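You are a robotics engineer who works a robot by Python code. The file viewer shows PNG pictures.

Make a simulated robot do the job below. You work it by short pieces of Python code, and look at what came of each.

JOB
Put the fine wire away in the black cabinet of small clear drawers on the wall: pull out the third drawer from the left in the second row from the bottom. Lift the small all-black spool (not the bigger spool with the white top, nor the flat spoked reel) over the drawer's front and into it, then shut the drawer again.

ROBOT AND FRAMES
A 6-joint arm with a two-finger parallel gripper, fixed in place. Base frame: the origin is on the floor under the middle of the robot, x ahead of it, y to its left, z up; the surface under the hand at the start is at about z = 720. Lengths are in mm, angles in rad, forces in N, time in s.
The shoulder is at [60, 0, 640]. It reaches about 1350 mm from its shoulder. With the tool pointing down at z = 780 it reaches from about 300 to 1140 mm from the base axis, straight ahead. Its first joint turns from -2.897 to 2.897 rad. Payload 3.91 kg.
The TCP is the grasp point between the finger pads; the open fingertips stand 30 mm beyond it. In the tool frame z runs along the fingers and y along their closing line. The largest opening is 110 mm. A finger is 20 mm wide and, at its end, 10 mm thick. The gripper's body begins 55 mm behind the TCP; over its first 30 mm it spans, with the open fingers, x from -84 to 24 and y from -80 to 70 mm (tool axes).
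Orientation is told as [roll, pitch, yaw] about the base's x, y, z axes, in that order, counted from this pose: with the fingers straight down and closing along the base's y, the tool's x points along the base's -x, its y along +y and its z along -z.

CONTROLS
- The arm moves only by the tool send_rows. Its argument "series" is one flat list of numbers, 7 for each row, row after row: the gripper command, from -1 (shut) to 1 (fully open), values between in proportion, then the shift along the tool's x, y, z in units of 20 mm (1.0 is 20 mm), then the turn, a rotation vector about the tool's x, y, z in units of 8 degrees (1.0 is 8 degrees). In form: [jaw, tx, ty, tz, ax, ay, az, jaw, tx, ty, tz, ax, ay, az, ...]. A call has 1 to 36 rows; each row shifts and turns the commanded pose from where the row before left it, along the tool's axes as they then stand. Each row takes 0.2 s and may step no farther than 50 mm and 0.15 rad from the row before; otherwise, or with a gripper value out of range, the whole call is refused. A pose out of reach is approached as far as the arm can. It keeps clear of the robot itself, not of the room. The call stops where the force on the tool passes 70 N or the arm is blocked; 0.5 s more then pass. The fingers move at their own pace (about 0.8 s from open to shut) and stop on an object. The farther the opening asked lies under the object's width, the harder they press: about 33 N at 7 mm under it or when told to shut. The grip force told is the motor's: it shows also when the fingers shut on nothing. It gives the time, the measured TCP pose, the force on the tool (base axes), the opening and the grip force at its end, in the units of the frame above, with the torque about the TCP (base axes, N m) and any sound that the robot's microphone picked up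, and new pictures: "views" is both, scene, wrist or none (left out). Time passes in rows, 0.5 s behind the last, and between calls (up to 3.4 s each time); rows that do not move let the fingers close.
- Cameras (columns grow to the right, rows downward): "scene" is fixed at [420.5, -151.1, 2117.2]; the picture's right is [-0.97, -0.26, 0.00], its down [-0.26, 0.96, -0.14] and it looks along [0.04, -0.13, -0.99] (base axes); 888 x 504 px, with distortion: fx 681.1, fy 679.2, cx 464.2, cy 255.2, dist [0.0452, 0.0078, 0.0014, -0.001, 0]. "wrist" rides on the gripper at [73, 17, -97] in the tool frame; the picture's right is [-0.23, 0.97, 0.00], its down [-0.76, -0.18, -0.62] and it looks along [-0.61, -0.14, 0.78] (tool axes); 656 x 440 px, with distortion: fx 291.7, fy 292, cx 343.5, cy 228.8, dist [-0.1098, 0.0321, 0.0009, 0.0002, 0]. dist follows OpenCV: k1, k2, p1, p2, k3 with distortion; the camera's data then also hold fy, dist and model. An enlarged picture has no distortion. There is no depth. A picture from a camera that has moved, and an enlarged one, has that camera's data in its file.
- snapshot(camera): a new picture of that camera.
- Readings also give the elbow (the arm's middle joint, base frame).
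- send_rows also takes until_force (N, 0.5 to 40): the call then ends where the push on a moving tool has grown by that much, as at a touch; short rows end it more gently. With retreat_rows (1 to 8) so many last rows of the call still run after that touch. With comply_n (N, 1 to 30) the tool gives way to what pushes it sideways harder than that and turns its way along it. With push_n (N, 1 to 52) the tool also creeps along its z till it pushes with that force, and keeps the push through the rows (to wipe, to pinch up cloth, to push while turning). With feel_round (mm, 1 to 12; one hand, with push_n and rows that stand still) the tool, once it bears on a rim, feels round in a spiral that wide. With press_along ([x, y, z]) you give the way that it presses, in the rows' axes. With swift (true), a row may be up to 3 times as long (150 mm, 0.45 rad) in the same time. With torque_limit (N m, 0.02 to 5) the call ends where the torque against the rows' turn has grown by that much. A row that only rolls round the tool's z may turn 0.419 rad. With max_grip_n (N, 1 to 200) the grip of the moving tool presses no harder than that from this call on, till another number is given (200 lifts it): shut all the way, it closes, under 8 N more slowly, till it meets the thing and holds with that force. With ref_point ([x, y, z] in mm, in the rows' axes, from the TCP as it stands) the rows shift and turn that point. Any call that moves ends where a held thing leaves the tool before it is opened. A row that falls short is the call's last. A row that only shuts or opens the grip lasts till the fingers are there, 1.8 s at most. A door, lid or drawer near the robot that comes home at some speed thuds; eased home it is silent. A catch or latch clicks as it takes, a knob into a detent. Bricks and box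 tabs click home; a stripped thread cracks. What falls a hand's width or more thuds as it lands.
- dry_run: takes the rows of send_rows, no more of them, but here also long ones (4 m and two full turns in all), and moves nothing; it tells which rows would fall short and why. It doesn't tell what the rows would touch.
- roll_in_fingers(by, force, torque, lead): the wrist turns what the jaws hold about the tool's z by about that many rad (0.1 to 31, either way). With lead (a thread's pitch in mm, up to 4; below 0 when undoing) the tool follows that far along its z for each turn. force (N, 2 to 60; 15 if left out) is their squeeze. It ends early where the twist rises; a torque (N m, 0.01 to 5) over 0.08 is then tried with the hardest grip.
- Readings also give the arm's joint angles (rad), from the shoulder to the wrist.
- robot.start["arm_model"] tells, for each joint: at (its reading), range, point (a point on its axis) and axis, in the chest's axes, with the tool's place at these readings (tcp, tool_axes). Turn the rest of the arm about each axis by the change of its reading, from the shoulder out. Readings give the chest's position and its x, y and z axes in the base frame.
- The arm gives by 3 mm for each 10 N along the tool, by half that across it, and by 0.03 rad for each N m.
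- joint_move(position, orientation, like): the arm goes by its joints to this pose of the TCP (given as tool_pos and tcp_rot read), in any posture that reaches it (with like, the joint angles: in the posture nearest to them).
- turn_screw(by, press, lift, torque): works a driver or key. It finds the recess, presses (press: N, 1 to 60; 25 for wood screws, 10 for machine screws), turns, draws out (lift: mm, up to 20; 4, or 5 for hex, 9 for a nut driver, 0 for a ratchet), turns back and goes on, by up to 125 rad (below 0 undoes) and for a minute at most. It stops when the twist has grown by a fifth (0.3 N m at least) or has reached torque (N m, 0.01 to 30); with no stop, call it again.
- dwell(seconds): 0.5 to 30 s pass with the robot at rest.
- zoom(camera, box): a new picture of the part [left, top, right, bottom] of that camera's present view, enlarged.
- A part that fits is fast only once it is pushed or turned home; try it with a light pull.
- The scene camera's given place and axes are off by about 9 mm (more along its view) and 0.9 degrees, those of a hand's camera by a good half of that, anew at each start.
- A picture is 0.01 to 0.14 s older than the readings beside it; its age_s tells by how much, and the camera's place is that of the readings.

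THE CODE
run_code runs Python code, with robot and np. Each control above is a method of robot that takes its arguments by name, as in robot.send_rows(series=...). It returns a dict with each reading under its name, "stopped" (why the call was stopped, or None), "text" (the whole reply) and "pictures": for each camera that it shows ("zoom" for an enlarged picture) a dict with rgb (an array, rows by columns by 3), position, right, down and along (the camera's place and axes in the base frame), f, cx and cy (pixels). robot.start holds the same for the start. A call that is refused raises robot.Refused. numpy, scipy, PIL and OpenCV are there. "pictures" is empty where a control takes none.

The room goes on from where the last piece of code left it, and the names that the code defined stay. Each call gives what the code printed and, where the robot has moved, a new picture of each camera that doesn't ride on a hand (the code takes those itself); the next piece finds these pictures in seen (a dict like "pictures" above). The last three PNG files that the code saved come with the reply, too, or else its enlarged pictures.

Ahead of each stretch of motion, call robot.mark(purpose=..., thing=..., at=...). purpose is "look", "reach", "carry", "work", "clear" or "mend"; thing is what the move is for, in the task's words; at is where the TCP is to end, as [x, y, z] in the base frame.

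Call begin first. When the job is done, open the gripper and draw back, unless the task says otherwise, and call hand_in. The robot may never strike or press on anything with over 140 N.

Request:
begin()

```text
The code runs in /workdir/runs/start0.
time: 0.0
tool_pos: [625.4, 29.4, 1119.5]
tcp_rot: [0.0, -0.002, 0.0]
contact_force: [-0.4, 0.3, 0.0]
moment: [0.02, 0.01, 0.01]
width: 110.0
finger_force: 0.2
joint angles: [-0.051, -0.042, 0.0, 1.529, 0.0, 1.649, 0.051]
elbow: [80.5, 1.8, 1235.7]
chest position: [62.5, 0.9, 638.5]
chest axes: [[1.0, 0.0, -0.0028], [0.0, 1.0, -0.0001], [0.0028, 0.0001, 1.0]]
at 0 s; pictures: scene
```

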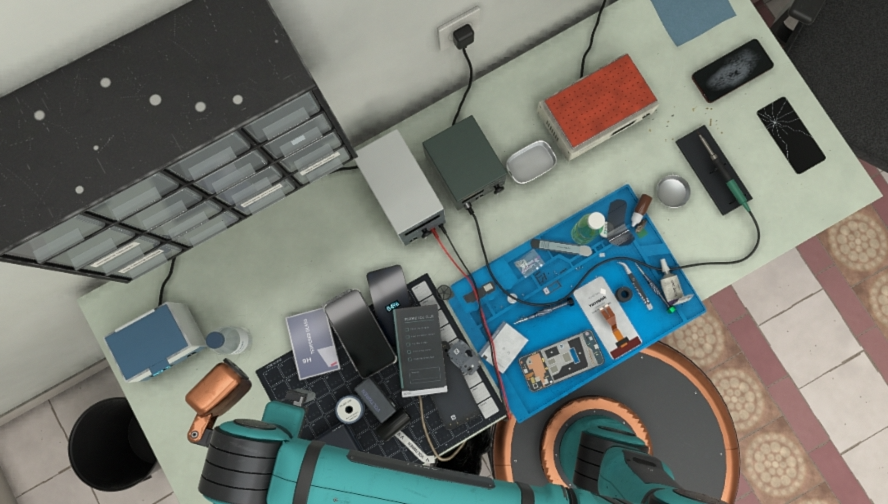

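```python
print(robot.start.keys())
print(robot.start['arm_model'])
print({k:(v if k!='rgb' else v.shape) for k,v in robot.start['pictures']['scene'].items()})
from PIL import Image
w=robot.snapshot(camera='wrist')
print(w['text'])
print({k:(v if k!='rgb' else v.shape) for k,v in w['pictures']['wrist'].items()})
Image.fromarray(w['pictures']['wrist']['rgb']).save('w0.png')
z=robot.zoom(camera='scene',box=[0,60,380,300]); Image.fromarray(z['pictures']['zoom']['rgb']).save('z0.png')
print({k:(v if k!='rgb' else v.shape) for k,v in z['pictures']['zoom'].items()})
z=robot.zoom(camera='scene',box=[420,170,760,430]); Image.fromarray(z['pictures']['zoom']['rgb']).save('z1.png')
```

```text
dict_keys(['stopped', 'text', 'time', 'tool_pos', 'tcp_rot', 'contact_force', 'moment', 'width', 'finger_force', 'joint angles', 'elbow', 'chest position', 'chest axes', 'pictures', 'arm_model'])
{'at': [-0.05114, -0.04171, 0.0, 1.52926, -0.00052, 1.65003, 0.05027], 'range': [[-2.86234, 2.86234], [-1.46608, 2.05949], [0.0, 0.0], [0.03491, 2.56563], [-2.86234, 2.86234], [-2.00713, 2.00713], [-3.00197, 3.00197]], 'point': [[-1.4, 0.0, -149.3], [-1.8, -0.1, 0.7], [-9.7, -0.5, 178.4], [18.0, 1.0, 595.0], [188.3, 9.7, 656.1], [558.5, 28.7, 688.0], [559.0, 28.6, 618.0]], 'axis': [[0.0028, 0.0001, -1.0], [-0.0511, 0.9987, -0.0001], [0.0, 0.0, 0.0], [-0.0511, 0.9987, -0.0001], [0.995, 0.0509, 0.0859], [-0.0511, 0.9987, -0.0006], [0.0067, -0.0003, -1.0]], 'slides': [False, False, False, False, False, False, False], 'tcp': [559.9, 28.6, 483.0], 'tool_axes': [[-1.0, -0.0008, -0.0067], [-0.0008, 1.0, -0.0003], [0.0067, -0.0003, -1.0]]}
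{'position': array([ 420.5, -151.1, 2117.2]), 'right': array([-0.9655, -0.2602,  0.    ]), 'down': array([-0.2577,  0.9562, -0.1391]), 'along': array([ 0.0362, -0.1343, -0.9903]), 'f': 681.1, 'cx': 464.2, 'cy': 255.2, 'fy': 679.2, 'dist': array([ 0.0452,  0.0078,  0.0014, -0.001 ,  0.    ]), 'model': 'radial', 'age_s': 0.102, 'rgb': (504, 888, 3)}
taken
{'position': array([ 552.6,   45.8, 1214.8]), 'right': array([ 0.2255,  0.9742, -0.0013]), 'down': array([ 0.7615, -0.1755,  0.6238]), 'along': array([ 0.6076, -0.1418, -0.7815]), 'f': 291.7, 'cx': 343.5, 'cy': 228.8, 'fy': 292.0, 'dist': array([-0.1098,  0.0321,  0.0009,  0.0002,  0.    ]), 'model': 'radial', 'age_s': 0.127, 'rgb': (440, 656, 3)}
{'position': array([ 420.5, -151.1, 2117.2]), 'right': array([-0.9655, -0.2602,  0.    ]), 'down': array([-0.2577,  0.9562, -0.1391]), 'along': array([ 0.0362, -0.1343, -0.9903]), 'f': 1432.5, 'cx': 954.0, 'cy': 410.2, 'age_s': 0.102, 'rgb': (505, 888, 3)}
at 0 s; pictures: w0.png, z0.png, z1.png
```

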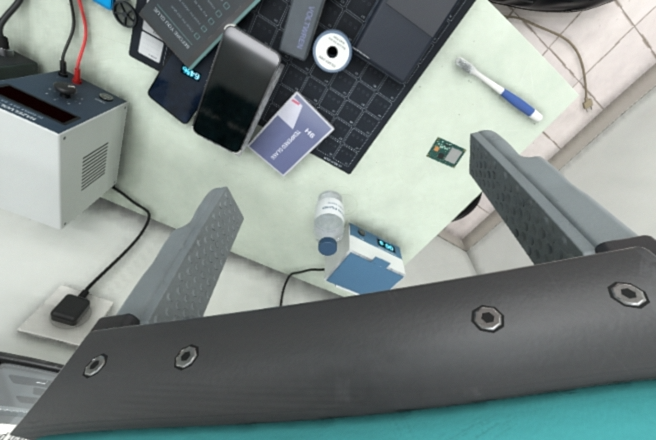

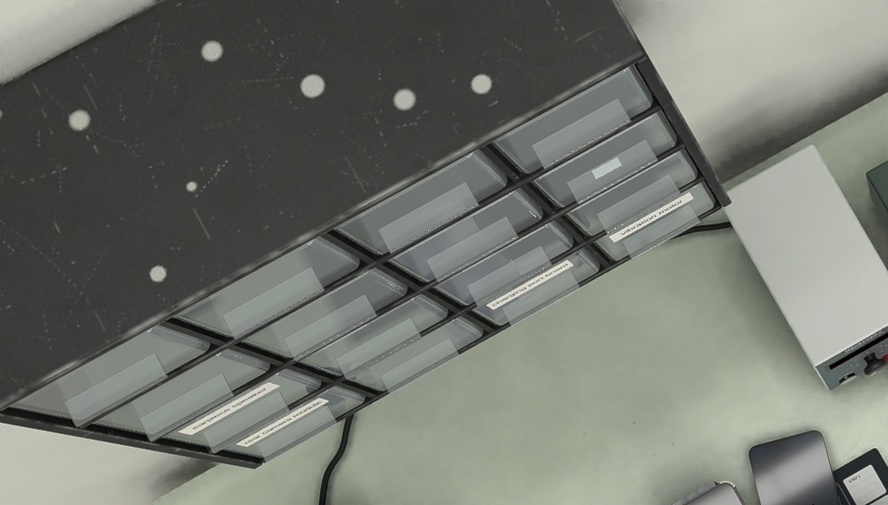

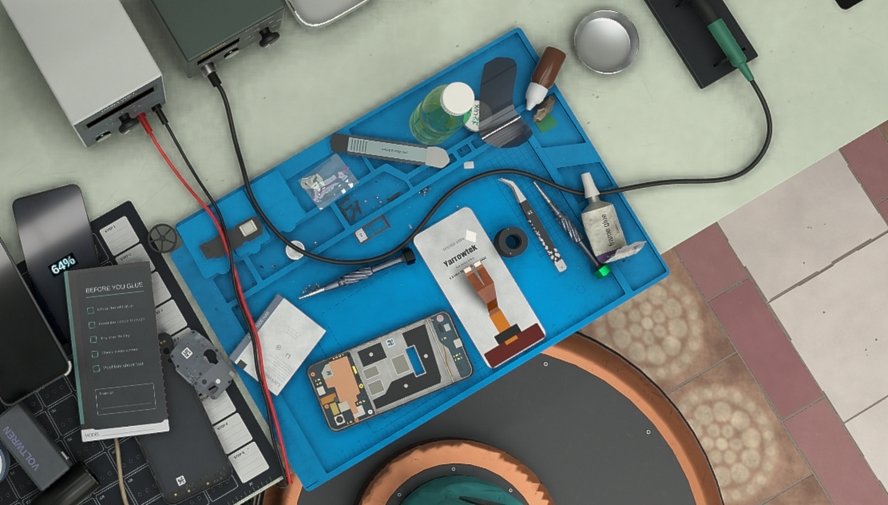

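```python
def Z(box,name,cam='scene'):
    z=robot.zoom(camera=cam,box=box)['pictures']['zoom']; Image.fromarray(z['rgb']).save(name); return z
za=Z([580,265,680,325],'za.png')
zb=Z([300,360,500,480],'zb.png')
zc=Z([230,250,530,480],'zc.png')
```

```text
at 0 s; pictures: za.png, zb.png, zc.png
```

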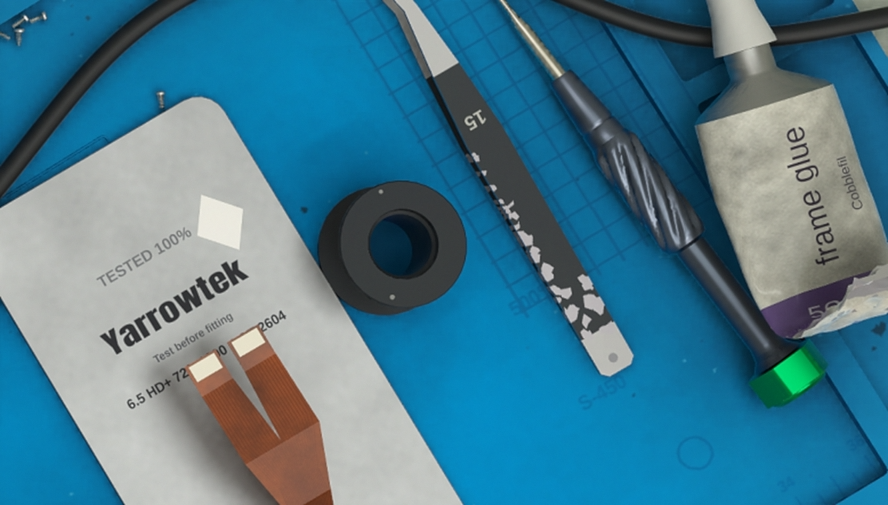

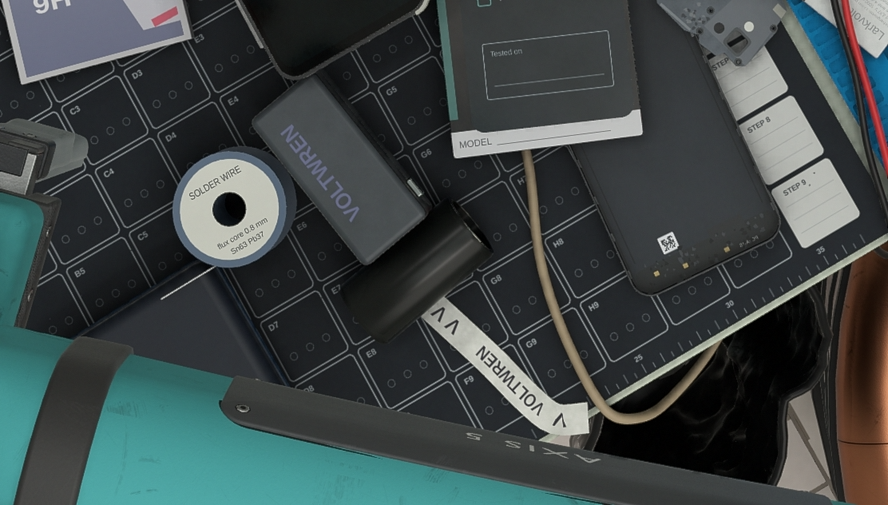

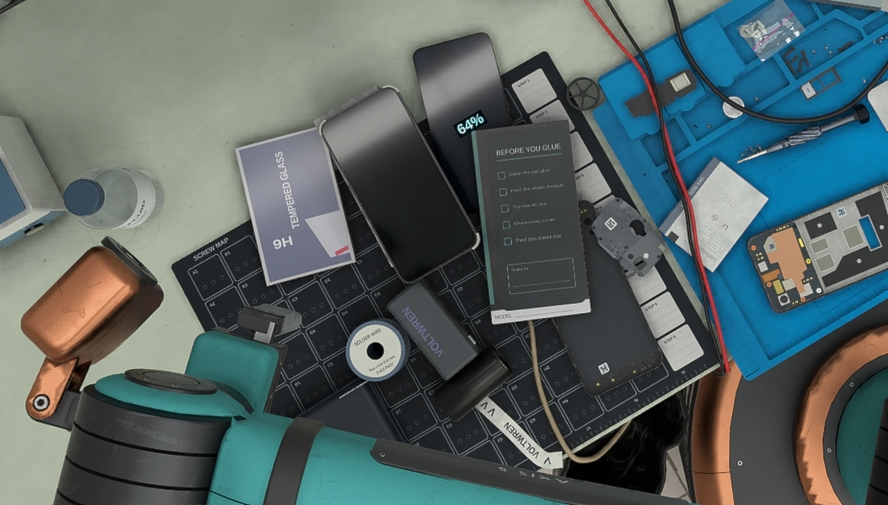

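```python
import cv2
from scipy.spatial.transform import Rotation as Rot
np.set_printoptions(precision=3,suppress=True,linewidth=150)
def ray(p,u,v):
    if p.get('dist') is not None:
        K=np.array([[p['f'],0,p['cx']],[0,p.get('fy',p['f']),p['cy']],[0,0,1]])
        x,y=cv2.undistortPointsIter(np.array([[[u,v]]],float),K,np.array(p['dist']),None,None,(3,100,1e-9))[0,0]
    else:
        x=(u-p['cx'])/p['f']; y=(v-p['cy'])/p.get('fy',p['f'])
    d=x*np.array(p['right'])+y*np.array(p['down'])+np.array(p['along'])
    return np.array(p['position'],float),d/np.linalg.norm(d)
def onz(p,u,v,z):
    o,d=ray(p,u,v); return o+d*(z-o[2])/d[2]
def onplane(p,u,v,P,n):
    o,d=ray(p,u,v); return o+d*((np.array(P)-o)@n)/(d@n)
def proj(p,X):
    X=np.array(X,float)-p['position']
    c=np.array([X@p['right'],X@p['down'],X@p['along']])
    x,y=c[0]/c[2],c[1]/c[2]
    if p.get('dist') is not None:
        k1,k2,p1,p2,k3=p['dist']; r2=x*x+y*y; s=1+k1*r2+k2*r2*r2+k3*r2**3
        x,y=x*s+2*p1*x*y+p2*(r2+2*x*x), y*s+p1*(r2+2*y*y)+2*p2*x*y
    return np.array([p['f']*x+p['cx'],p.get('fy',p['f'])*y+p['cy']])
S=robot.start['pictures']['scene']
for z in (720,725,740,745,750):
    print(z,'top',onz(za,403.5,244,z),np.linalg.norm(onz(za,341,244,z)-onz(za,466,244,z)),'bottom',onz(za,380,252,z))
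zd=Z([170,70,370,250],'zd.png')
ze=Z([0,150,220,300],'ze.png')
zf=Z([180,120,310,230],'zf.png')
```

```text
720 top [ 132.201 -348.664  720.   ] 30.603623237901356 bottom [ 137.307 -345.256  720.   ]
725 top [ 133.233 -347.957  725.   ] 30.494105548100645 bottom [ 138.32  -344.561  725.   ]
740 top [ 136.328 -345.836  740.   ] 30.16555247869865 bottom [ 141.36  -342.477  740.   ]
745 top [ 137.359 -345.129  745.   ] 30.056034788897968 bottom [ 142.374 -341.782  745.   ]
750 top [ 138.391 -344.422  750.   ] 29.946517099097257 bottom [ 143.387 -341.087  750.   ]
at 0 s; pictures: zd.png, ze.png, zf.png
```

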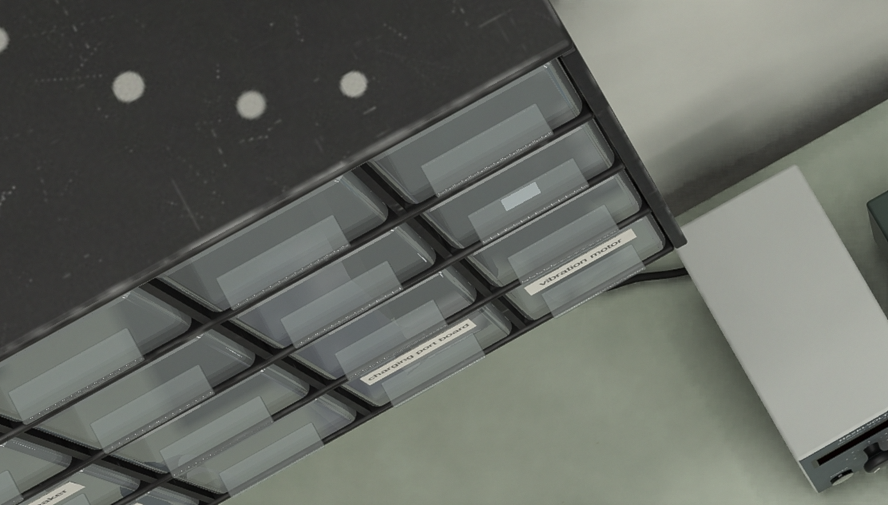

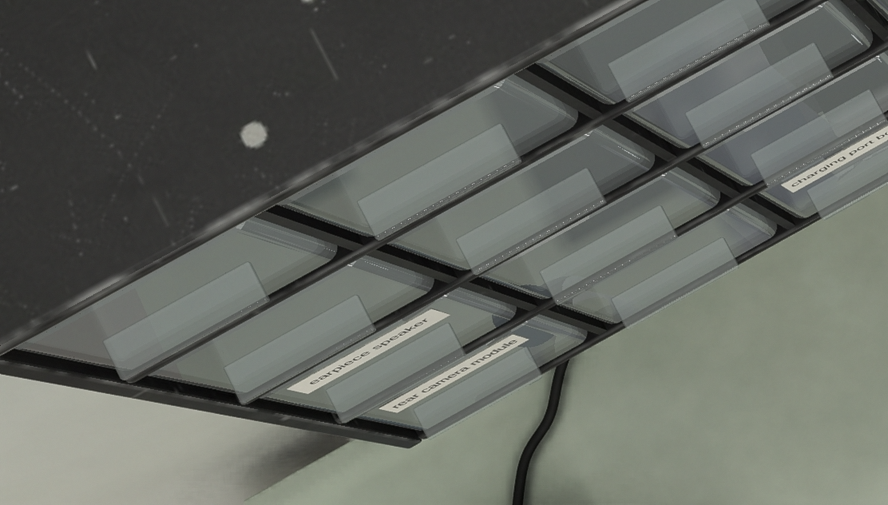

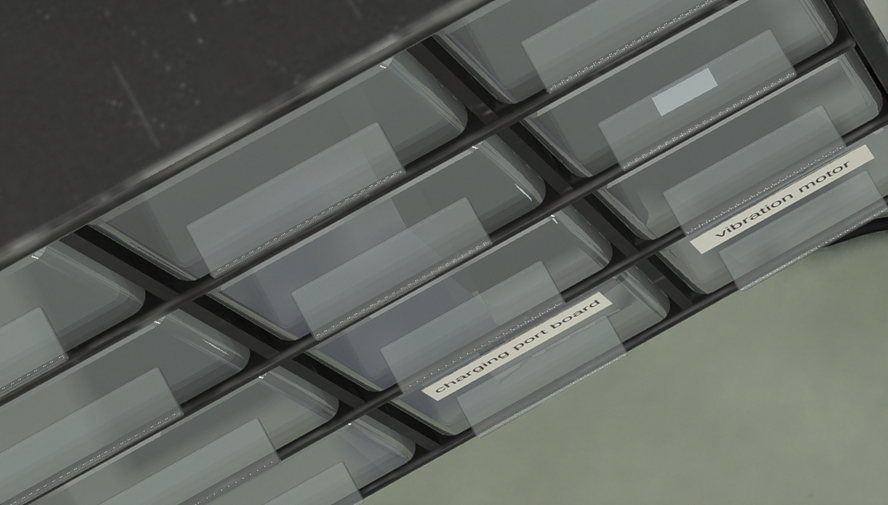

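```python
z0=Z([0,60,380,300],'z0.png')
# table back edge
a=onz(S,79,298,720); b=onz(S,585,14,720); print(a,b, np.degrees(np.arctan2(*(b-a)[[1,0]])))
a1=onz(z0,0,409,1300); b1=onz(z0,647,55,1300); print('topfront',a1,b1,np.degrees(np.arctan2(*(b1-a1)[[1,0]])),np.linalg.norm(b1-a1))
a2=onz(z0,260,468,1000); b2=onz(z0,731,205,1000); print('botfront',a2,b2,np.degrees(np.arctan2(*(b2-a2)[[1,0]])),np.linalg.norm(b2-a2))
r=(b-a)/np.linalg.norm(b-a); n=np.array([-r[1],r[0],0]); print(r,n)
for uv in [(0,97),(100,49),(195,2)]:
    print(onplane(S,*uv,a,n))
W0=w['pictures']['wrist']
zw=Z([0,300,160,440],'zw.png','wrist')
zs=Z([0,0,444,252],'zs.png')
```

```text
[1200.141  -54.147  720.   ] [ 356.438 -920.104  720.   ] -134.25423158749192
topfront [ 981.217 -119.587 1300.   ] [ 682.993 -420.961 1300.   ] -134.6989084163607 423.98615005525227
botfront [ 974.163 -117.065 1000.   ] [ 677.72  -416.783 1000.   ] -134.68524824027335 421.55596191762396
[-0.698 -0.716  0.   ] [ 0.716 -0.698  0.   ]
[ 974.292 -285.953 1396.43 ]
[ 894.589 -367.758 1391.887]
[ 814.434 -450.028 1388.114]
at 0 s; pictures: z0.png, zw.png, zs.png
```

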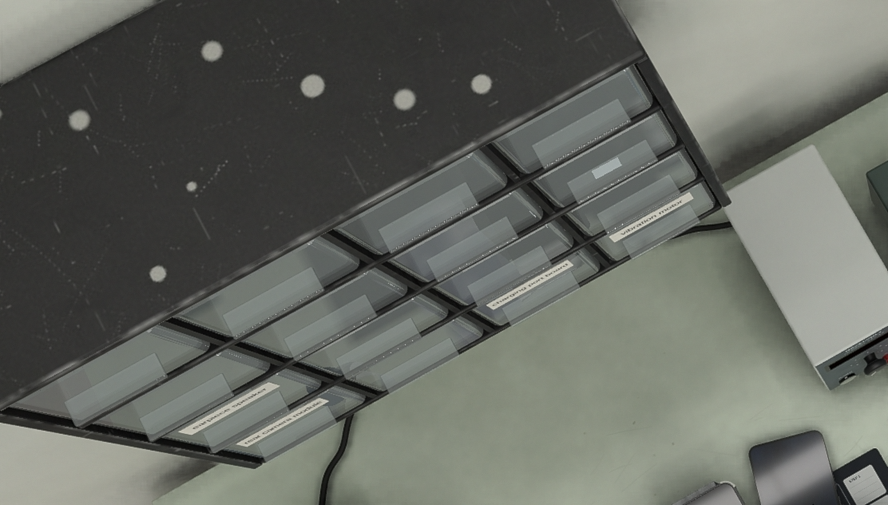

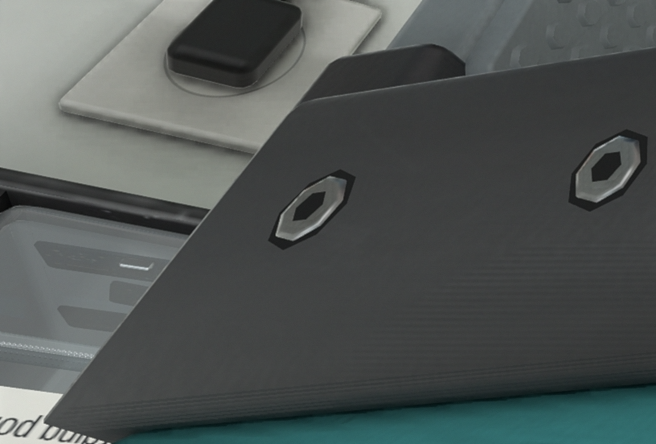

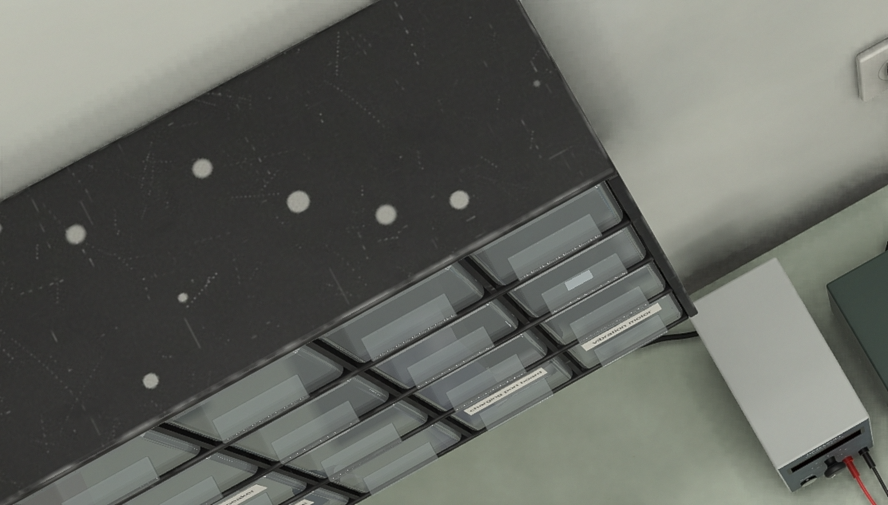

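```python
o,d1=ray(z0,260,468);_,d2=ray(z0,731,205)
npl=np.cross(d1,d2); npl/=np.linalg.norm(npl)
for uv in [(0,170),(208,210)]:
    print(onplane(zw,*uv,o,npl))
def tri(*obs):
    A=np.zeros((3,3));B=np.zeros(3);rs=[]
    for p,u,v in obs:
        o,d=ray(p,u,v);M=np.eye(3)-np.outer(d,d);A+=M;B+=M@o;rs.append((o,M))
    X=np.linalg.solve(A,B)
    return X,[round(float(np.linalg.norm(M@(X-o))),2) for o,M in rs]
print('solder',tri((S,351,409),(W0,331,52)))
print('bottle cap',tri((S,214,341),(W0,327,246)))
print('mat corner',tri((S,257,372),(W0,349,175)))
print('table corner', onz(W0,578,88,720))
for zb_ in (1110,1120):
  BL=onz(z0,260,468,zb_);BR=onz(z0,731,205,zb_)
  r=(BR-BL)/np.linalg.norm(BR-BL); n=np.array([-r[1],r[0],0]); print(BL,BR,r,n)
  def cab(X): X=X-BL; return np.array([X@r,X@n,X[2]+zb_])
  for nm,uv in dict(TL=(0,409),TR=(647,55)).items(): print(nm,cab(onplane(z0,*uv,BL,n)))
  for nm,uv in dict(tabL=(381,350),tabR=(542,262),dTL=(306,355),dTR=(562,212),dBL=(392,397),dBR=(620,262),lowtabL=(458,402),lowtabR=(609,318),uptabL=(291,293),uptabR=(467,198)).items(): 
    X=onplane(zf,*uv,BL,n);print(nm,X,cab(X))
```

```text
[ 720.085 -331.117 1091.019]
[ 757.42  -293.702 1090.313]
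solder (array([601.942,  15.662, 749.514]), [3.07, 3.07])
bottle cap (array([864.695, -52.774, 853.899]), [2.63, 2.63])
mat corner (array([810.173,  -3.682, 724.634]), [0.26, 0.26])
table corner [732.963 402.98  720.   ]
[ 919.649 -120.416 1110.   ] [ 652.394 -390.624 1110.   ] [-0.703 -0.711  0.   ] [ 0.711 -0.703  0.   ]
TL [   3.918    0.    1393.745]
TR [ 379.268    0.    1393.551]
tabL [ 773.175 -268.508 1224.122] [ 208.293   -0.    1224.122]
tabR [ 736.018 -306.076 1223.183] [ 261.132   -0.    1223.183]
dTL [ 783.297 -258.275 1249.363] [ 193.9      0.    1249.363]
dTR [ 725.357 -316.855 1250.184] [ 276.293    0.    1250.184]
dBL [ 780.983 -260.614 1184.862] [ 197.19     0.    1184.862]
dBR [ 724.431 -317.791 1191.177] [ 277.609    0.    1191.177]
lowtabL [ 773.287 -268.395 1151.613] [ 208.134   -0.    1151.613]
lowtabR [ 735.44  -306.66  1151.505] [ 261.954    0.    1151.505]
uptabL [ 773.724 -267.954 1294.236] [ 207.513   -0.    1294.236]
uptabR [ 736.377 -305.713 1292.913] [ 260.622   -0.    1292.913]
[ 914.694 -120.721 1120.   ] [ 650.092 -388.245 1120.   ] [-0.703 -0.711  0.   ] [ 0.711 -0.703  0.   ]
TL [   3.879   -0.    1400.928]
TR [ 375.503    0.    1400.736]
tabL [ 769.674 -267.343 1232.989] [ 206.225    0.    1232.989]
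tabR [ 732.886 -304.537 1232.059] [ 258.54    -0.    1232.059]
dTL [ 779.695 -257.211 1257.98 ] [ 191.975   -0.    1257.98 ]
dTR [ 722.33  -315.209 1258.792] [ 273.55    -0.    1258.792]
dBL [ 777.404 -259.527 1194.118] [ 195.233   -0.    1194.118]
dBR [ 721.414 -316.136 1200.371] [ 274.853    0.    1200.371]
lowtabL [ 769.784 -267.231 1161.2  ] [ 206.068   -0.    1161.2  ]
lowtabR [ 732.313 -305.116 1161.093] [ 259.354   -0.    1161.093]
uptabL [ 770.217 -266.794 1302.407] [ 205.453   -0.    1302.407]
uptabR [ 733.241 -304.178 1301.097] [ 258.035    0.    1301.097]
at 0 s; pictures: none, as the robot has not moved
```

```python
zg=Z([10,200,130,280],'zg.png')
zh=Z([215,145,295,205],'zh.png')
zi=Z([240,80,360,180],'zi.png')
def enh(fn,lo=None,hi=None):
    im=np.array(Image.open(fn)).astype(float)
    lo=np.percentile(im,2) if lo is None else lo; hi=np.percentile(im,97) if hi is None else hi
    Image.fromarray(np.clip((im-lo)/(hi-lo)*255,0,255).astype(np.uint8)).save(fn)
for f_ in ('zg.png','zh.png','zi.png'): enh(f_,50,160)
```

```text
at 0 s; pictures: zg.png, zh.png, zi.png
```

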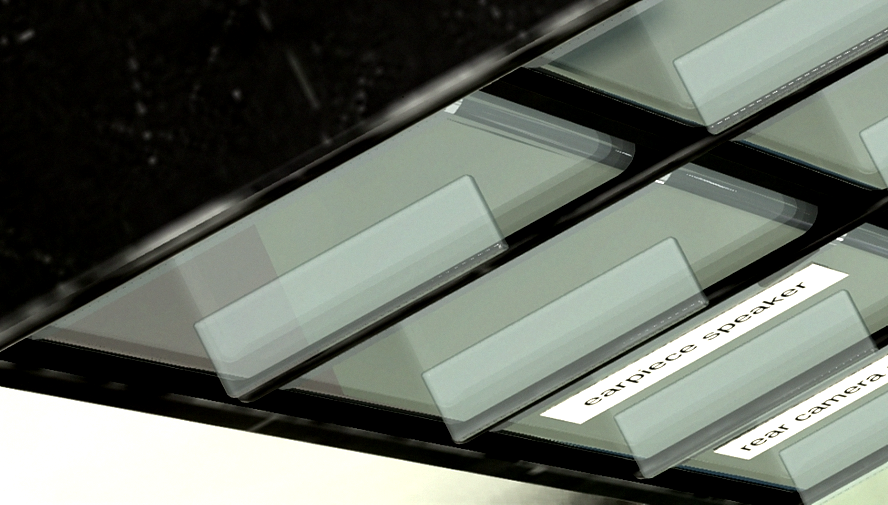

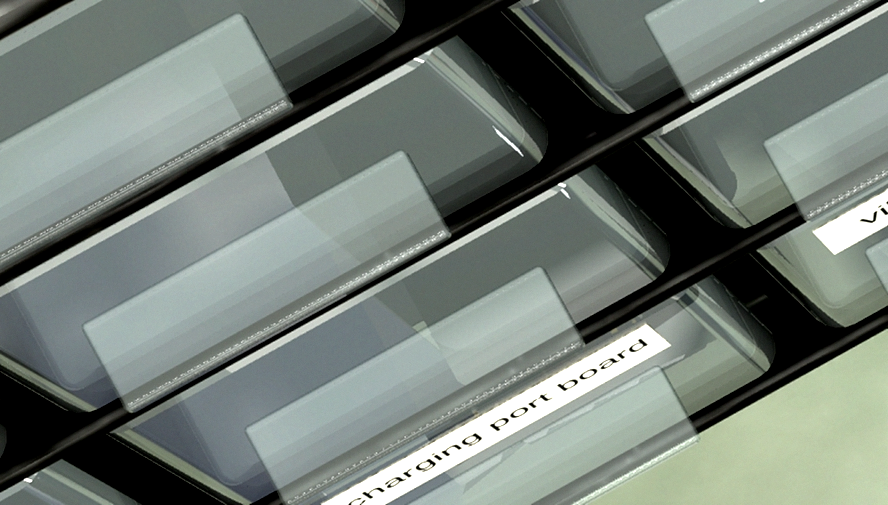

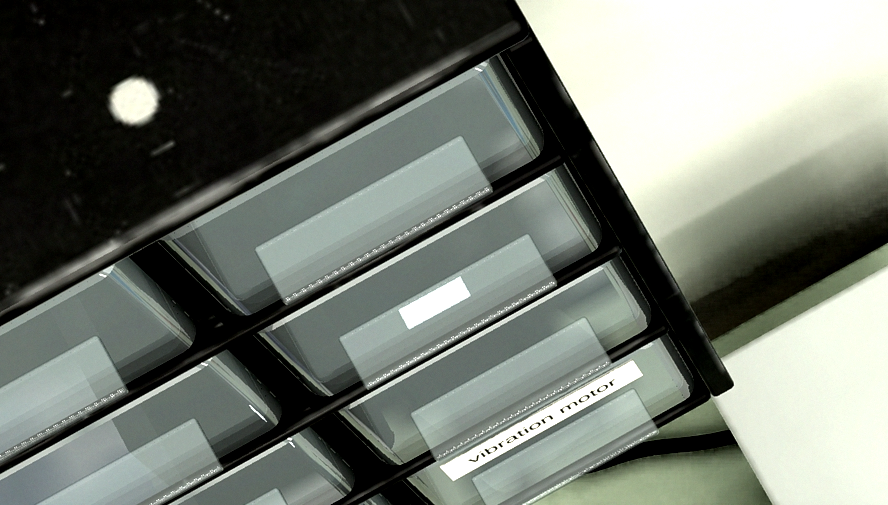

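```python
zj=Z([150,340,430,504],'zj.png')
R0=np.diag([-1.,1,-1])
def Rof(rpy): return Rot.from_euler('xyz',rpy).as_matrix()@R0
def rpyof(R): return Rot.from_matrix(R@R0.T).as_euler('xyz')
st=robot.start
P=np.array(st['tool_pos']);R=Rof(st['tcp_rot'])
def overlay(pic,P,R,fn):
    im=pic['rgb'].copy()
    def L(a,b,c):
        cv2.line(im,tuple(int(x) for x in proj(pic,P+R@np.array(a))),tuple(int(x) for x in proj(pic,P+R@np.array(b))),c,1)
    for z_,c in ((-55,(255,255,0)),(-85,(255,0,255))):
        cs=[(-84,-80,z_),(24,-80,z_),(24,70,z_),(-84,70,z_)]
        for i in range(4): L(cs[i],cs[(i+1)%4],c)
    L((0,0,30),(0,0,-205),(255,0,0)); L((0,-55,30),(0,55,30),(0,255,0)); L((0,0,-97),(73,17,-97),(0,128,255))
    Image.fromarray(im).save(fn)
overlay(zj,P,R,'ov.png')
zk=Z([340,60,656,330],'zk.png','wrist')
BL=onz(z0,260,468,1092);BR=onz(z0,731,205,1092)
r=(BR-BL)/np.linalg.norm(BR-BL); n=np.array([-r[1],r[0],0])
A=onplane(zh,83,326,BL,n);B=onplane(zh,404,151,BL,n);print(A,B,np.linalg.norm(A-B))
print((onz(zh,129,408,A[2])-A)@n,(onz(zh,448,234,A[2])-B)@n)
A=onplane(zh,246,429,BL,n);B=onplane(zh,541,267,BL,n);print(A,B,(A+B)/2)
TR=onplane(z0,647,55,BL,n); print(TR,'depth',(onz(S,100,49,TR[2])-TR)@n)
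```

```text
[ 779.996 -270.083 1279.666] [ 741.974 -308.525 1278.914] 54.07415787022586
-14.656085894587306 -15.009034088593372
[ 779.416 -270.669 1209.217] [ 741.524 -308.98  1208.566] [ 760.47  -289.824 1208.892]
[ 657.098 -394.339 1380.619] depth 157.76394149365467
at 0 s; pictures: zj.png, ov.png, zk.png
```

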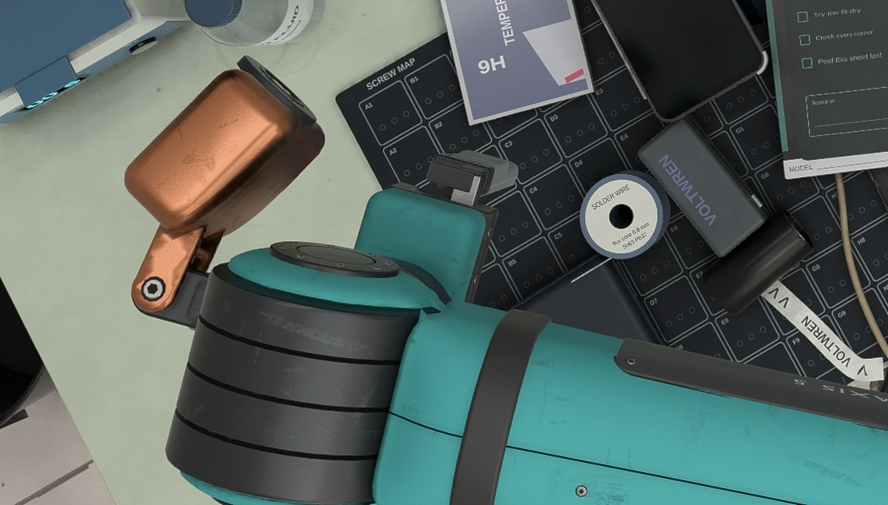

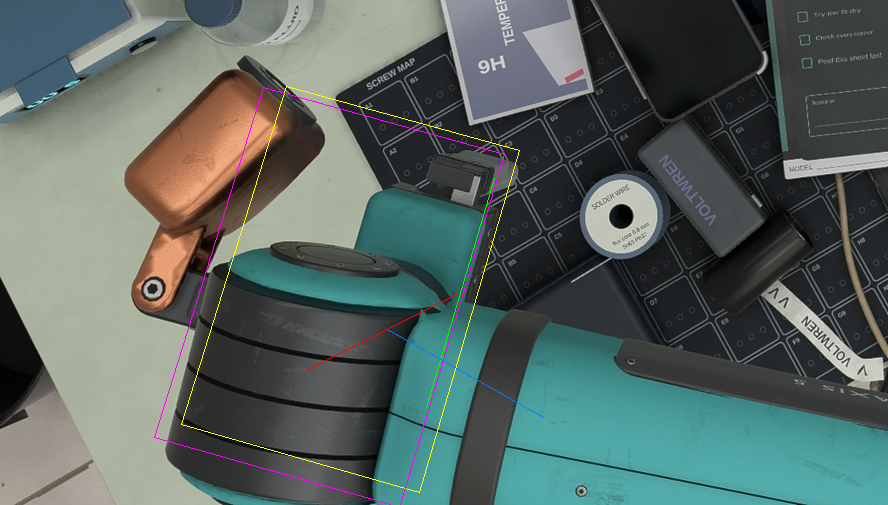

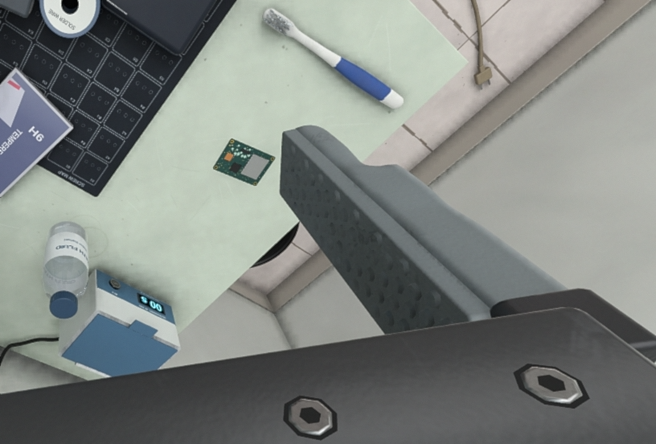

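```python
from scipy.spatial.transform import Slerp
from scipy.optimize import least_squares
def tool(X): return R.T@(X-P)
for uv in [(283,133),(281,190),(386,333),(470,320)]:
    print('finger+',tool(onplane(zk,*uv,P+R@[0,55,0],R[:,1])))
for uv in [(226,187),(244,217),(203,311),(143,321)]:
    print('finger-',tool(onplane(W0,*uv,P+R@[0,-55,0],R[:,1])))
AM=st['arm_model'];CP=np.array(st['chest position']);CA=np.array(st['chest axes']).T
def fk(q):
    Rm=np.eye(3);t=np.zeros(3);pts=[]
    for i in range(7):
        ax=np.array(AM['axis'][i]);p=np.array(AM['point'][i]);pts.append(CP+CA@(Rm@p+t))
        if np.linalg.norm(ax)<.5: continue
        Ri=Rot.from_rotvec(ax/np.linalg.norm(ax)*(q[i]-AM['at'][i])).as_matrix()
        t=Rm@(p-Ri@p)+t;Rm=Rm@Ri
    return CP+CA@(Rm@np.array(AM['tcp'])+t),CA@Rm@np.array(AM['tool_axes']).T,pts
def ik(p,Rt,q0):
    def f(q):
        a,b,_=fk(q);return np.r_[(a-p)/300,Rot.from_matrix(b@Rt.T).as_rotvec(),1e-4*(q-q0)]
    return least_squares(f,q0).x
def Rty(tilt,yaw): return Rof([0,-np.radians(tilt),np.radians(yaw)])
cur=dict(st)
def pose(): return np.array(cur['tool_pos'],float),Rof(cur['tcp_rot'])
def jaw(wd): return float(np.clip(wd/55-1,-1,1))
def rows_from(poses,start=None):
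    p0,Ra=start if start is not None else pose(); out=[]
    for p,Rb,wd in poses:
        out+= [jaw(wd)]+list(Ra.T@(p-p0)/20)+list(np.degrees(Rot.from_matrix(Ra.T@Rb).as_rotvec())/8)
        p0,Ra=p,Rb
    return [float(x) for x in out]
def ss(t): t=np.clip(t,0,1); return t*t*(3-2*t)
def bez(pts,t):
    pts=[np.array(p,float) for p in pts]
    while len(pts)>1: pts=[a*(1-t)+b*t for a,b in zip(pts[:-1],pts[1:])]
    return pts[0]
def slerp(Ra,Rb,t): return Ra@Rot.from_rotvec(t*Rot.from_matrix(Ra.T@Rb).as_rotvec()).as_matrix()
def path(pts,Rb,N,w0,w1,start=None):
    p0,Ra=start if start is not None else pose()
    return [(bez([p0]+list(pts),ss(k/N)),slerp(Ra,Rb,ss(k/N)),w0+(w1-w0)*min(1,k/N*1.5)) for k in range(1,N+1)]
def chk(rows):
    a=np.array(rows).reshape(-1,7);print('rows',len(a),'max step',np.linalg.norm(a[:,1:4],axis=1).max()*20,'max turn',np.radians(np.linalg.norm(a[:,4:],axis=1).max()*8))
def send(rows,**k):
    global cur
    cur=robot.send_rows(series=rows,**k);print(cur['text']);return cur
TAB=np.array([760.5,-289.8,1206.5]); yawc=np.degrees(np.arctan2(n[1],n[0]));print(yawc)
Rh=Rty(90,yawc)
ps=path([TAB-n*210+[0,0,-10],TAB-n*130],Rh,20,110,74)
rows=rows_from(ps);chk(rows)
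print(robot.dry_run(series=rows)['text'])
q=np.array(st['joint angles'])
for p,Rb,_ in ps[1::2]:
    q=ik(p,Rb,q);print(p,q)
print('grip',ik(TAB-n*33,Rh,q))
q0=np.array(st['joint angles'])
for yaw in (45,-45,-135):
    Rg=Rty(30,yaw);pg=np.array([138,-344,738])-Rg[:,2]*25
    print(yaw,ik(pg,Rg,np.array([1.3,0,0,2.3,0,.8,np.radians(-yaw-75)])))
    print(robot.dry_run(series=rows_from([(np.array([400,-300,1000]),Rty(20,yaw/2),60),(pg,Rg,60)]))['text'])
```

```text
finger+ [23.424 55.    12.32 ]
finger+ [ 7.647 55.    11.75 ]
finger+ [  7.149  55.    -41.509]
finger+ [ 24.124  55.    -55.394]
finger- [ 17.089 -55.     25.2  ]
finger- [ -2.649 -55.     26.908]
finger- [ -2.743 -55.    -32.154]
finger- [ 17.998 -55.    -50.487]
-44.68524824027335
rows 20 max step 20.55547925574671 max turn 0.12812784574946287
every row is in reach
[ 624.66    19.885 1123.759] [-0.041 -0.053 -0.     1.535 -0.019  1.618  0.056]
[ 623.214   -5.031 1134.791] [-0.015 -0.092 -0.     1.558 -0.07   1.522  0.077]
[ 622.58   -39.321 1149.638] [ 0.019 -0.143  0.     1.597 -0.147  1.373  0.12 ]
[ 624.207  -77.072 1165.406] [ 0.054 -0.196 -0.     1.652 -0.252  1.178  0.202]
[ 628.965 -113.308 1179.75 ] [ 0.084 -0.24  -0.     1.718 -0.405  0.96   0.35 ]
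[ 636.838 -144.495 1191.158] [ 0.104 -0.265 -0.     1.787 -0.646  0.758  0.604]
[ 646.818 -168.702 1199.054] [ 0.114 -0.266 -0.     1.845 -1.006  0.628  0.988]
[ 657.011 -185.434 1203.695] [ 0.118 -0.25  -0.     1.886 -1.391  0.606  1.401]
[ 664.943 -195.142 1205.887] [ 0.119 -0.229 -0.     1.907 -1.644  0.646  1.677]
[ 668.073 -198.382 1206.5  ] [ 0.119 -0.219 -0.     1.913 -1.728  0.671  1.77 ]
grip [ 0.228 -0.084 -0.     1.789 -1.785  0.566  1.823]
45 [ 1.58  -0.14   0.     2.363  0.369  1.326 -2.53 ]
every row is in reach
-45 [ 1.586 -0.464 -0.     2.597  0.581  0.713 -1.19 ]
would fall short: row 2 (row 2: joint 3 at its end (1 is at the shoulder); short by 28.0 mm and 0.035 rad; no clear posture reaches the last pose from here; it does with the tool turned by [0.192, 0.192, 0.0] rad about the base axes)
-135 [ 1.029 -0.367  0.     2.54  -0.645  0.94   1.709]
every row is in reach
at 0 s; pictures: scene
```

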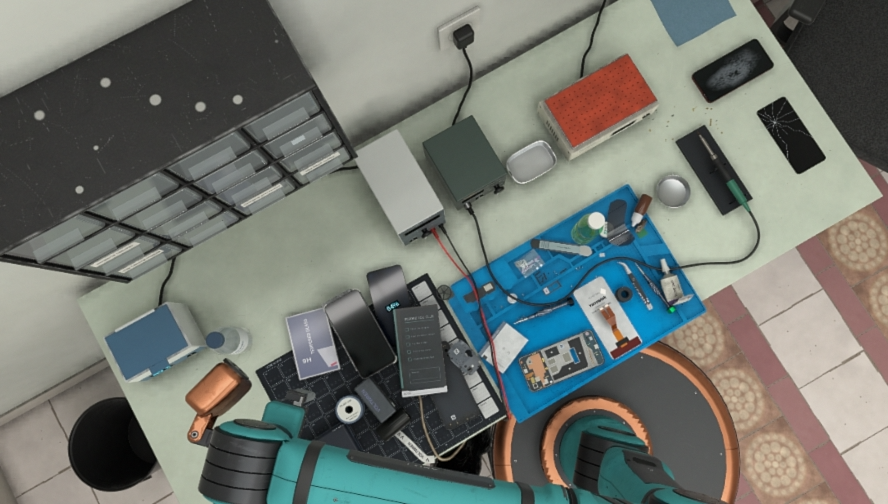

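```python
P0,Rs0=pose()
f0m=Z([170,165,290,245],'f0m.png','wrist')
f0p=Z([430,115,550,195],'f0p.png','wrist')
def tiles(cam='wrist'):
    out=[]
    for x0 in (0,164,328):
        for y0 in (0,110):
            out.append(robot.zoom(camera=cam,box=[x0,y0,x0+328,y0+220])['pictures']['zoom'])
    return out
T0=tiles()
Image.fromarray(np.vstack([np.hstack([T0[0]['rgb'],T0[4]['rgb']]),np.hstack([T0[1]['rgb'],T0[5]['rgb']])])).save('t0.png')
```

```text
at 0 s; pictures: f0m.png, f0p.png, t0.png
```

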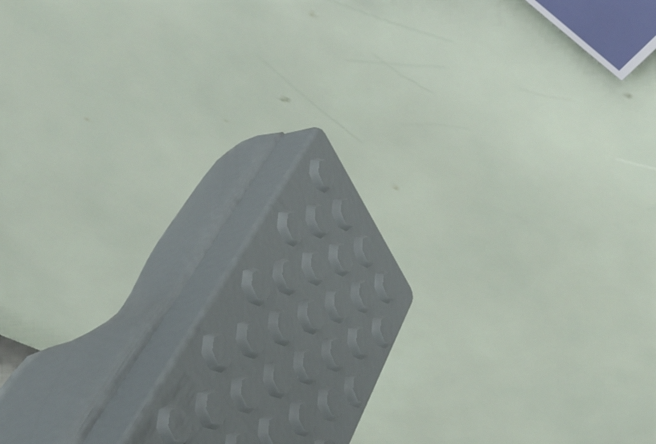

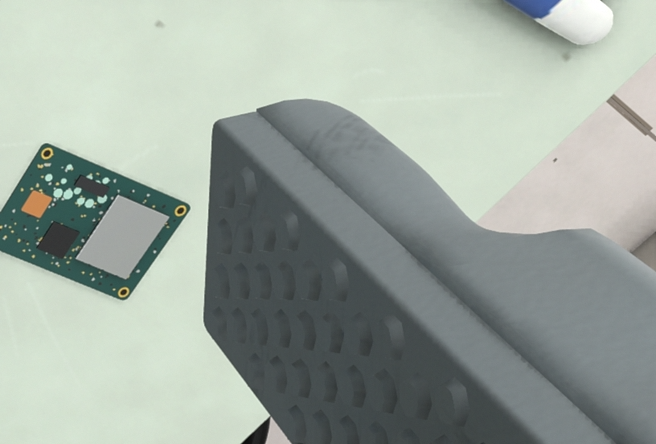

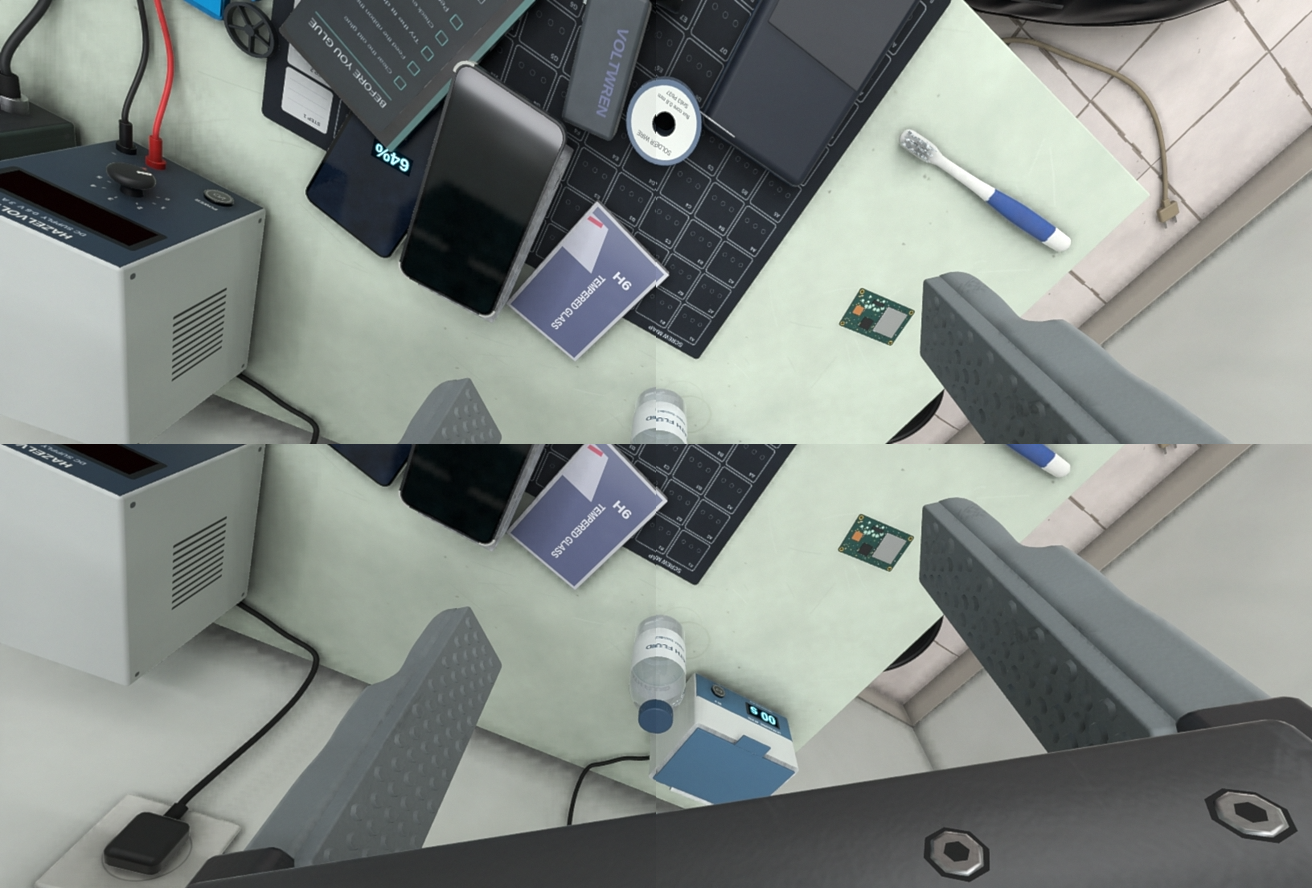

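```python
robot.mark(purpose='reach',thing='third drawer from the left in the second row from the bottom',at=[float(x) for x in TAB-n*33])
send(rows,views='wrist')
P1,R1=pose();W1=cur['pictures']['wrist'];wd1=cur['width']
print(ps[-1][0],rpyof(Rh), Rot.from_matrix(R1.T@Rh).as_rotvec())
Image.fromarray(W1['rgb']).save('w1.png')
T1=tiles()
def mosaic(T,fn): Image.fromarray(np.vstack([np.hstack([T[0]['rgb'],T[4]['rgb']]),np.hstack([T[1]['rgb'],T[5]['rgb']])])).save(fn)
c1=Z([230,50,470,210],'c1.png','wrist')
s1=Z([130,130,430,430],'s1.png')
```

```text
time: 5.2
tool_pos: [667.2, -198.6, 1206.2]
tcp_rot: [-0.951, -1.569, 0.169]
contact_force: [-0.7, -0.9, 0.7]
moment: [0.01, 0.01, -0.02]
width: 74.7
finger_force: 0.1
joint angles: [0.119, -0.223, 0.0, 1.915, -1.724, 0.672, 1.766]
elbow: [-25.8, 10.3, 1227.6]
joints allow a turn about the tool's z of: [1.222, -4.712]
chest position: [60.5, -0.3, 639.8]
chest axes: [[1.0, 0.0, -0.0019], [0.0, 1.0, 0.0002], [0.0019, -0.0002, 1.0]]
solution.py:74: UserWarning: Gimbal lock detected. Setting third angle to zero since it is not possible to uniquely determine all angles.
[ 668.073 -198.382 1206.5  ] [-0.78  -1.571  0.   ] [-0.002 -0.001  0.001]
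at 5 s; pictures: scene, w1.png, c1.png, s1.png
```

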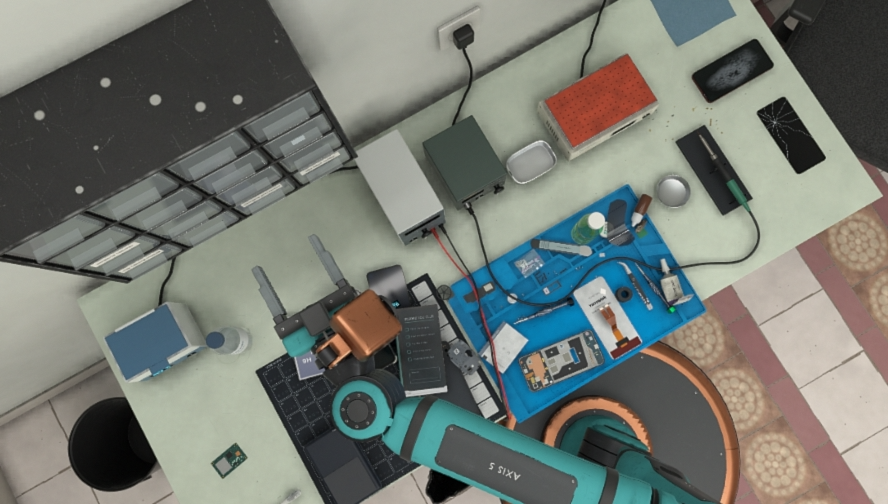

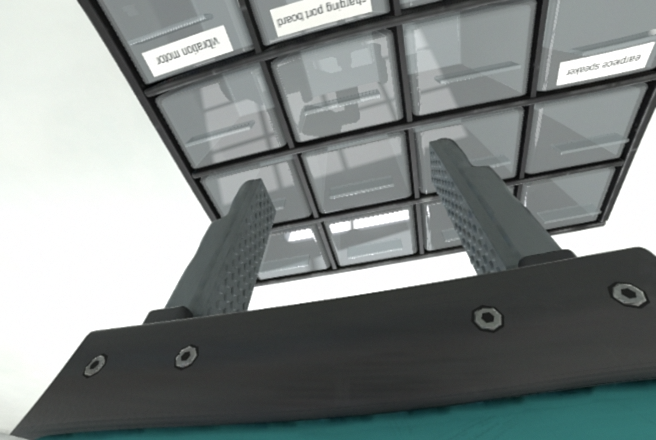

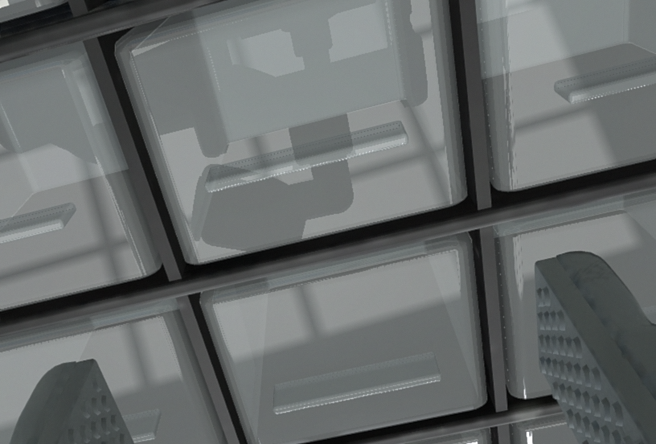

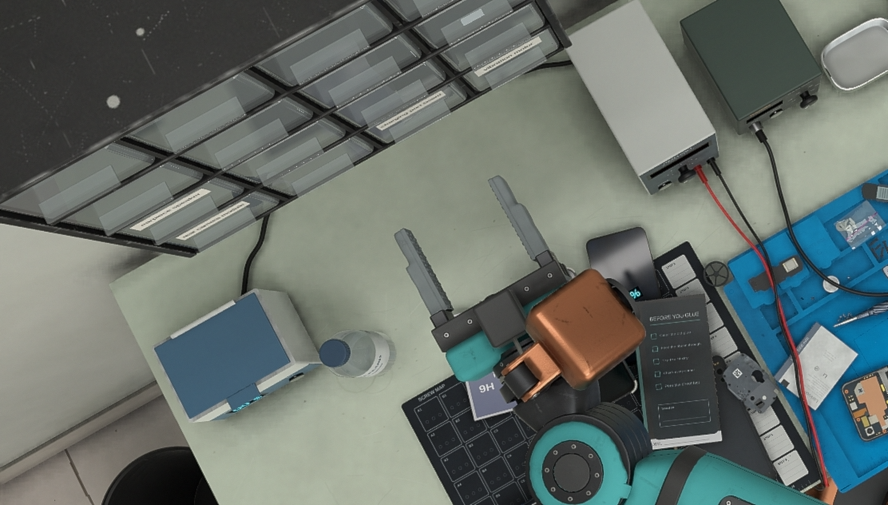

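```python
a_=Z([130,20,250,100],'a.png','wrist'); b_=Z([260,0,410,100],'b.png','wrist'); c_=Z([536,25,656,105],'c.png','wrist'); d_=Z([270,60,410,154],'d.png','wrist')
e_=Z([200,160,320,240],'e.png','wrist'); f_=Z([390,125,510,205],'f.png','wrist')
def grid(L,fn,nc=2):
    Image.fromarray(np.vstack([np.hstack([x['rgb'] for x in L[i:i+nc]]) for i in range(0,len(L),nc)])).save(fn)
sa=Z([235,222,375,302],'sa.png'); sb=Z([225,130,350,215],'sb.png'); sc=Z([60,210,185,281],'sc.png'); sd=Z([250,270,450,384],'sd.png')
print([x['rgb'].shape for x in (a_,b_,c_,d_,e_,f_,sa,sb,sc,sd)])
grid([a_,b_,c_,d_],'g1.png');grid([e_,f_],'g2.png');grid([sa,sb,sc,sd],'g3.png')
```

```text
[(444, 656, 3), (444, 656, 3), (444, 656, 3), (444, 656, 3), (444, 656, 3), (444, 656, 3), (505, 888, 3), (505, 888, 3), (505, 888, 3), (505, 888, 3)]
at 5 s; pictures: g1.png, g2.png, g3.png
```

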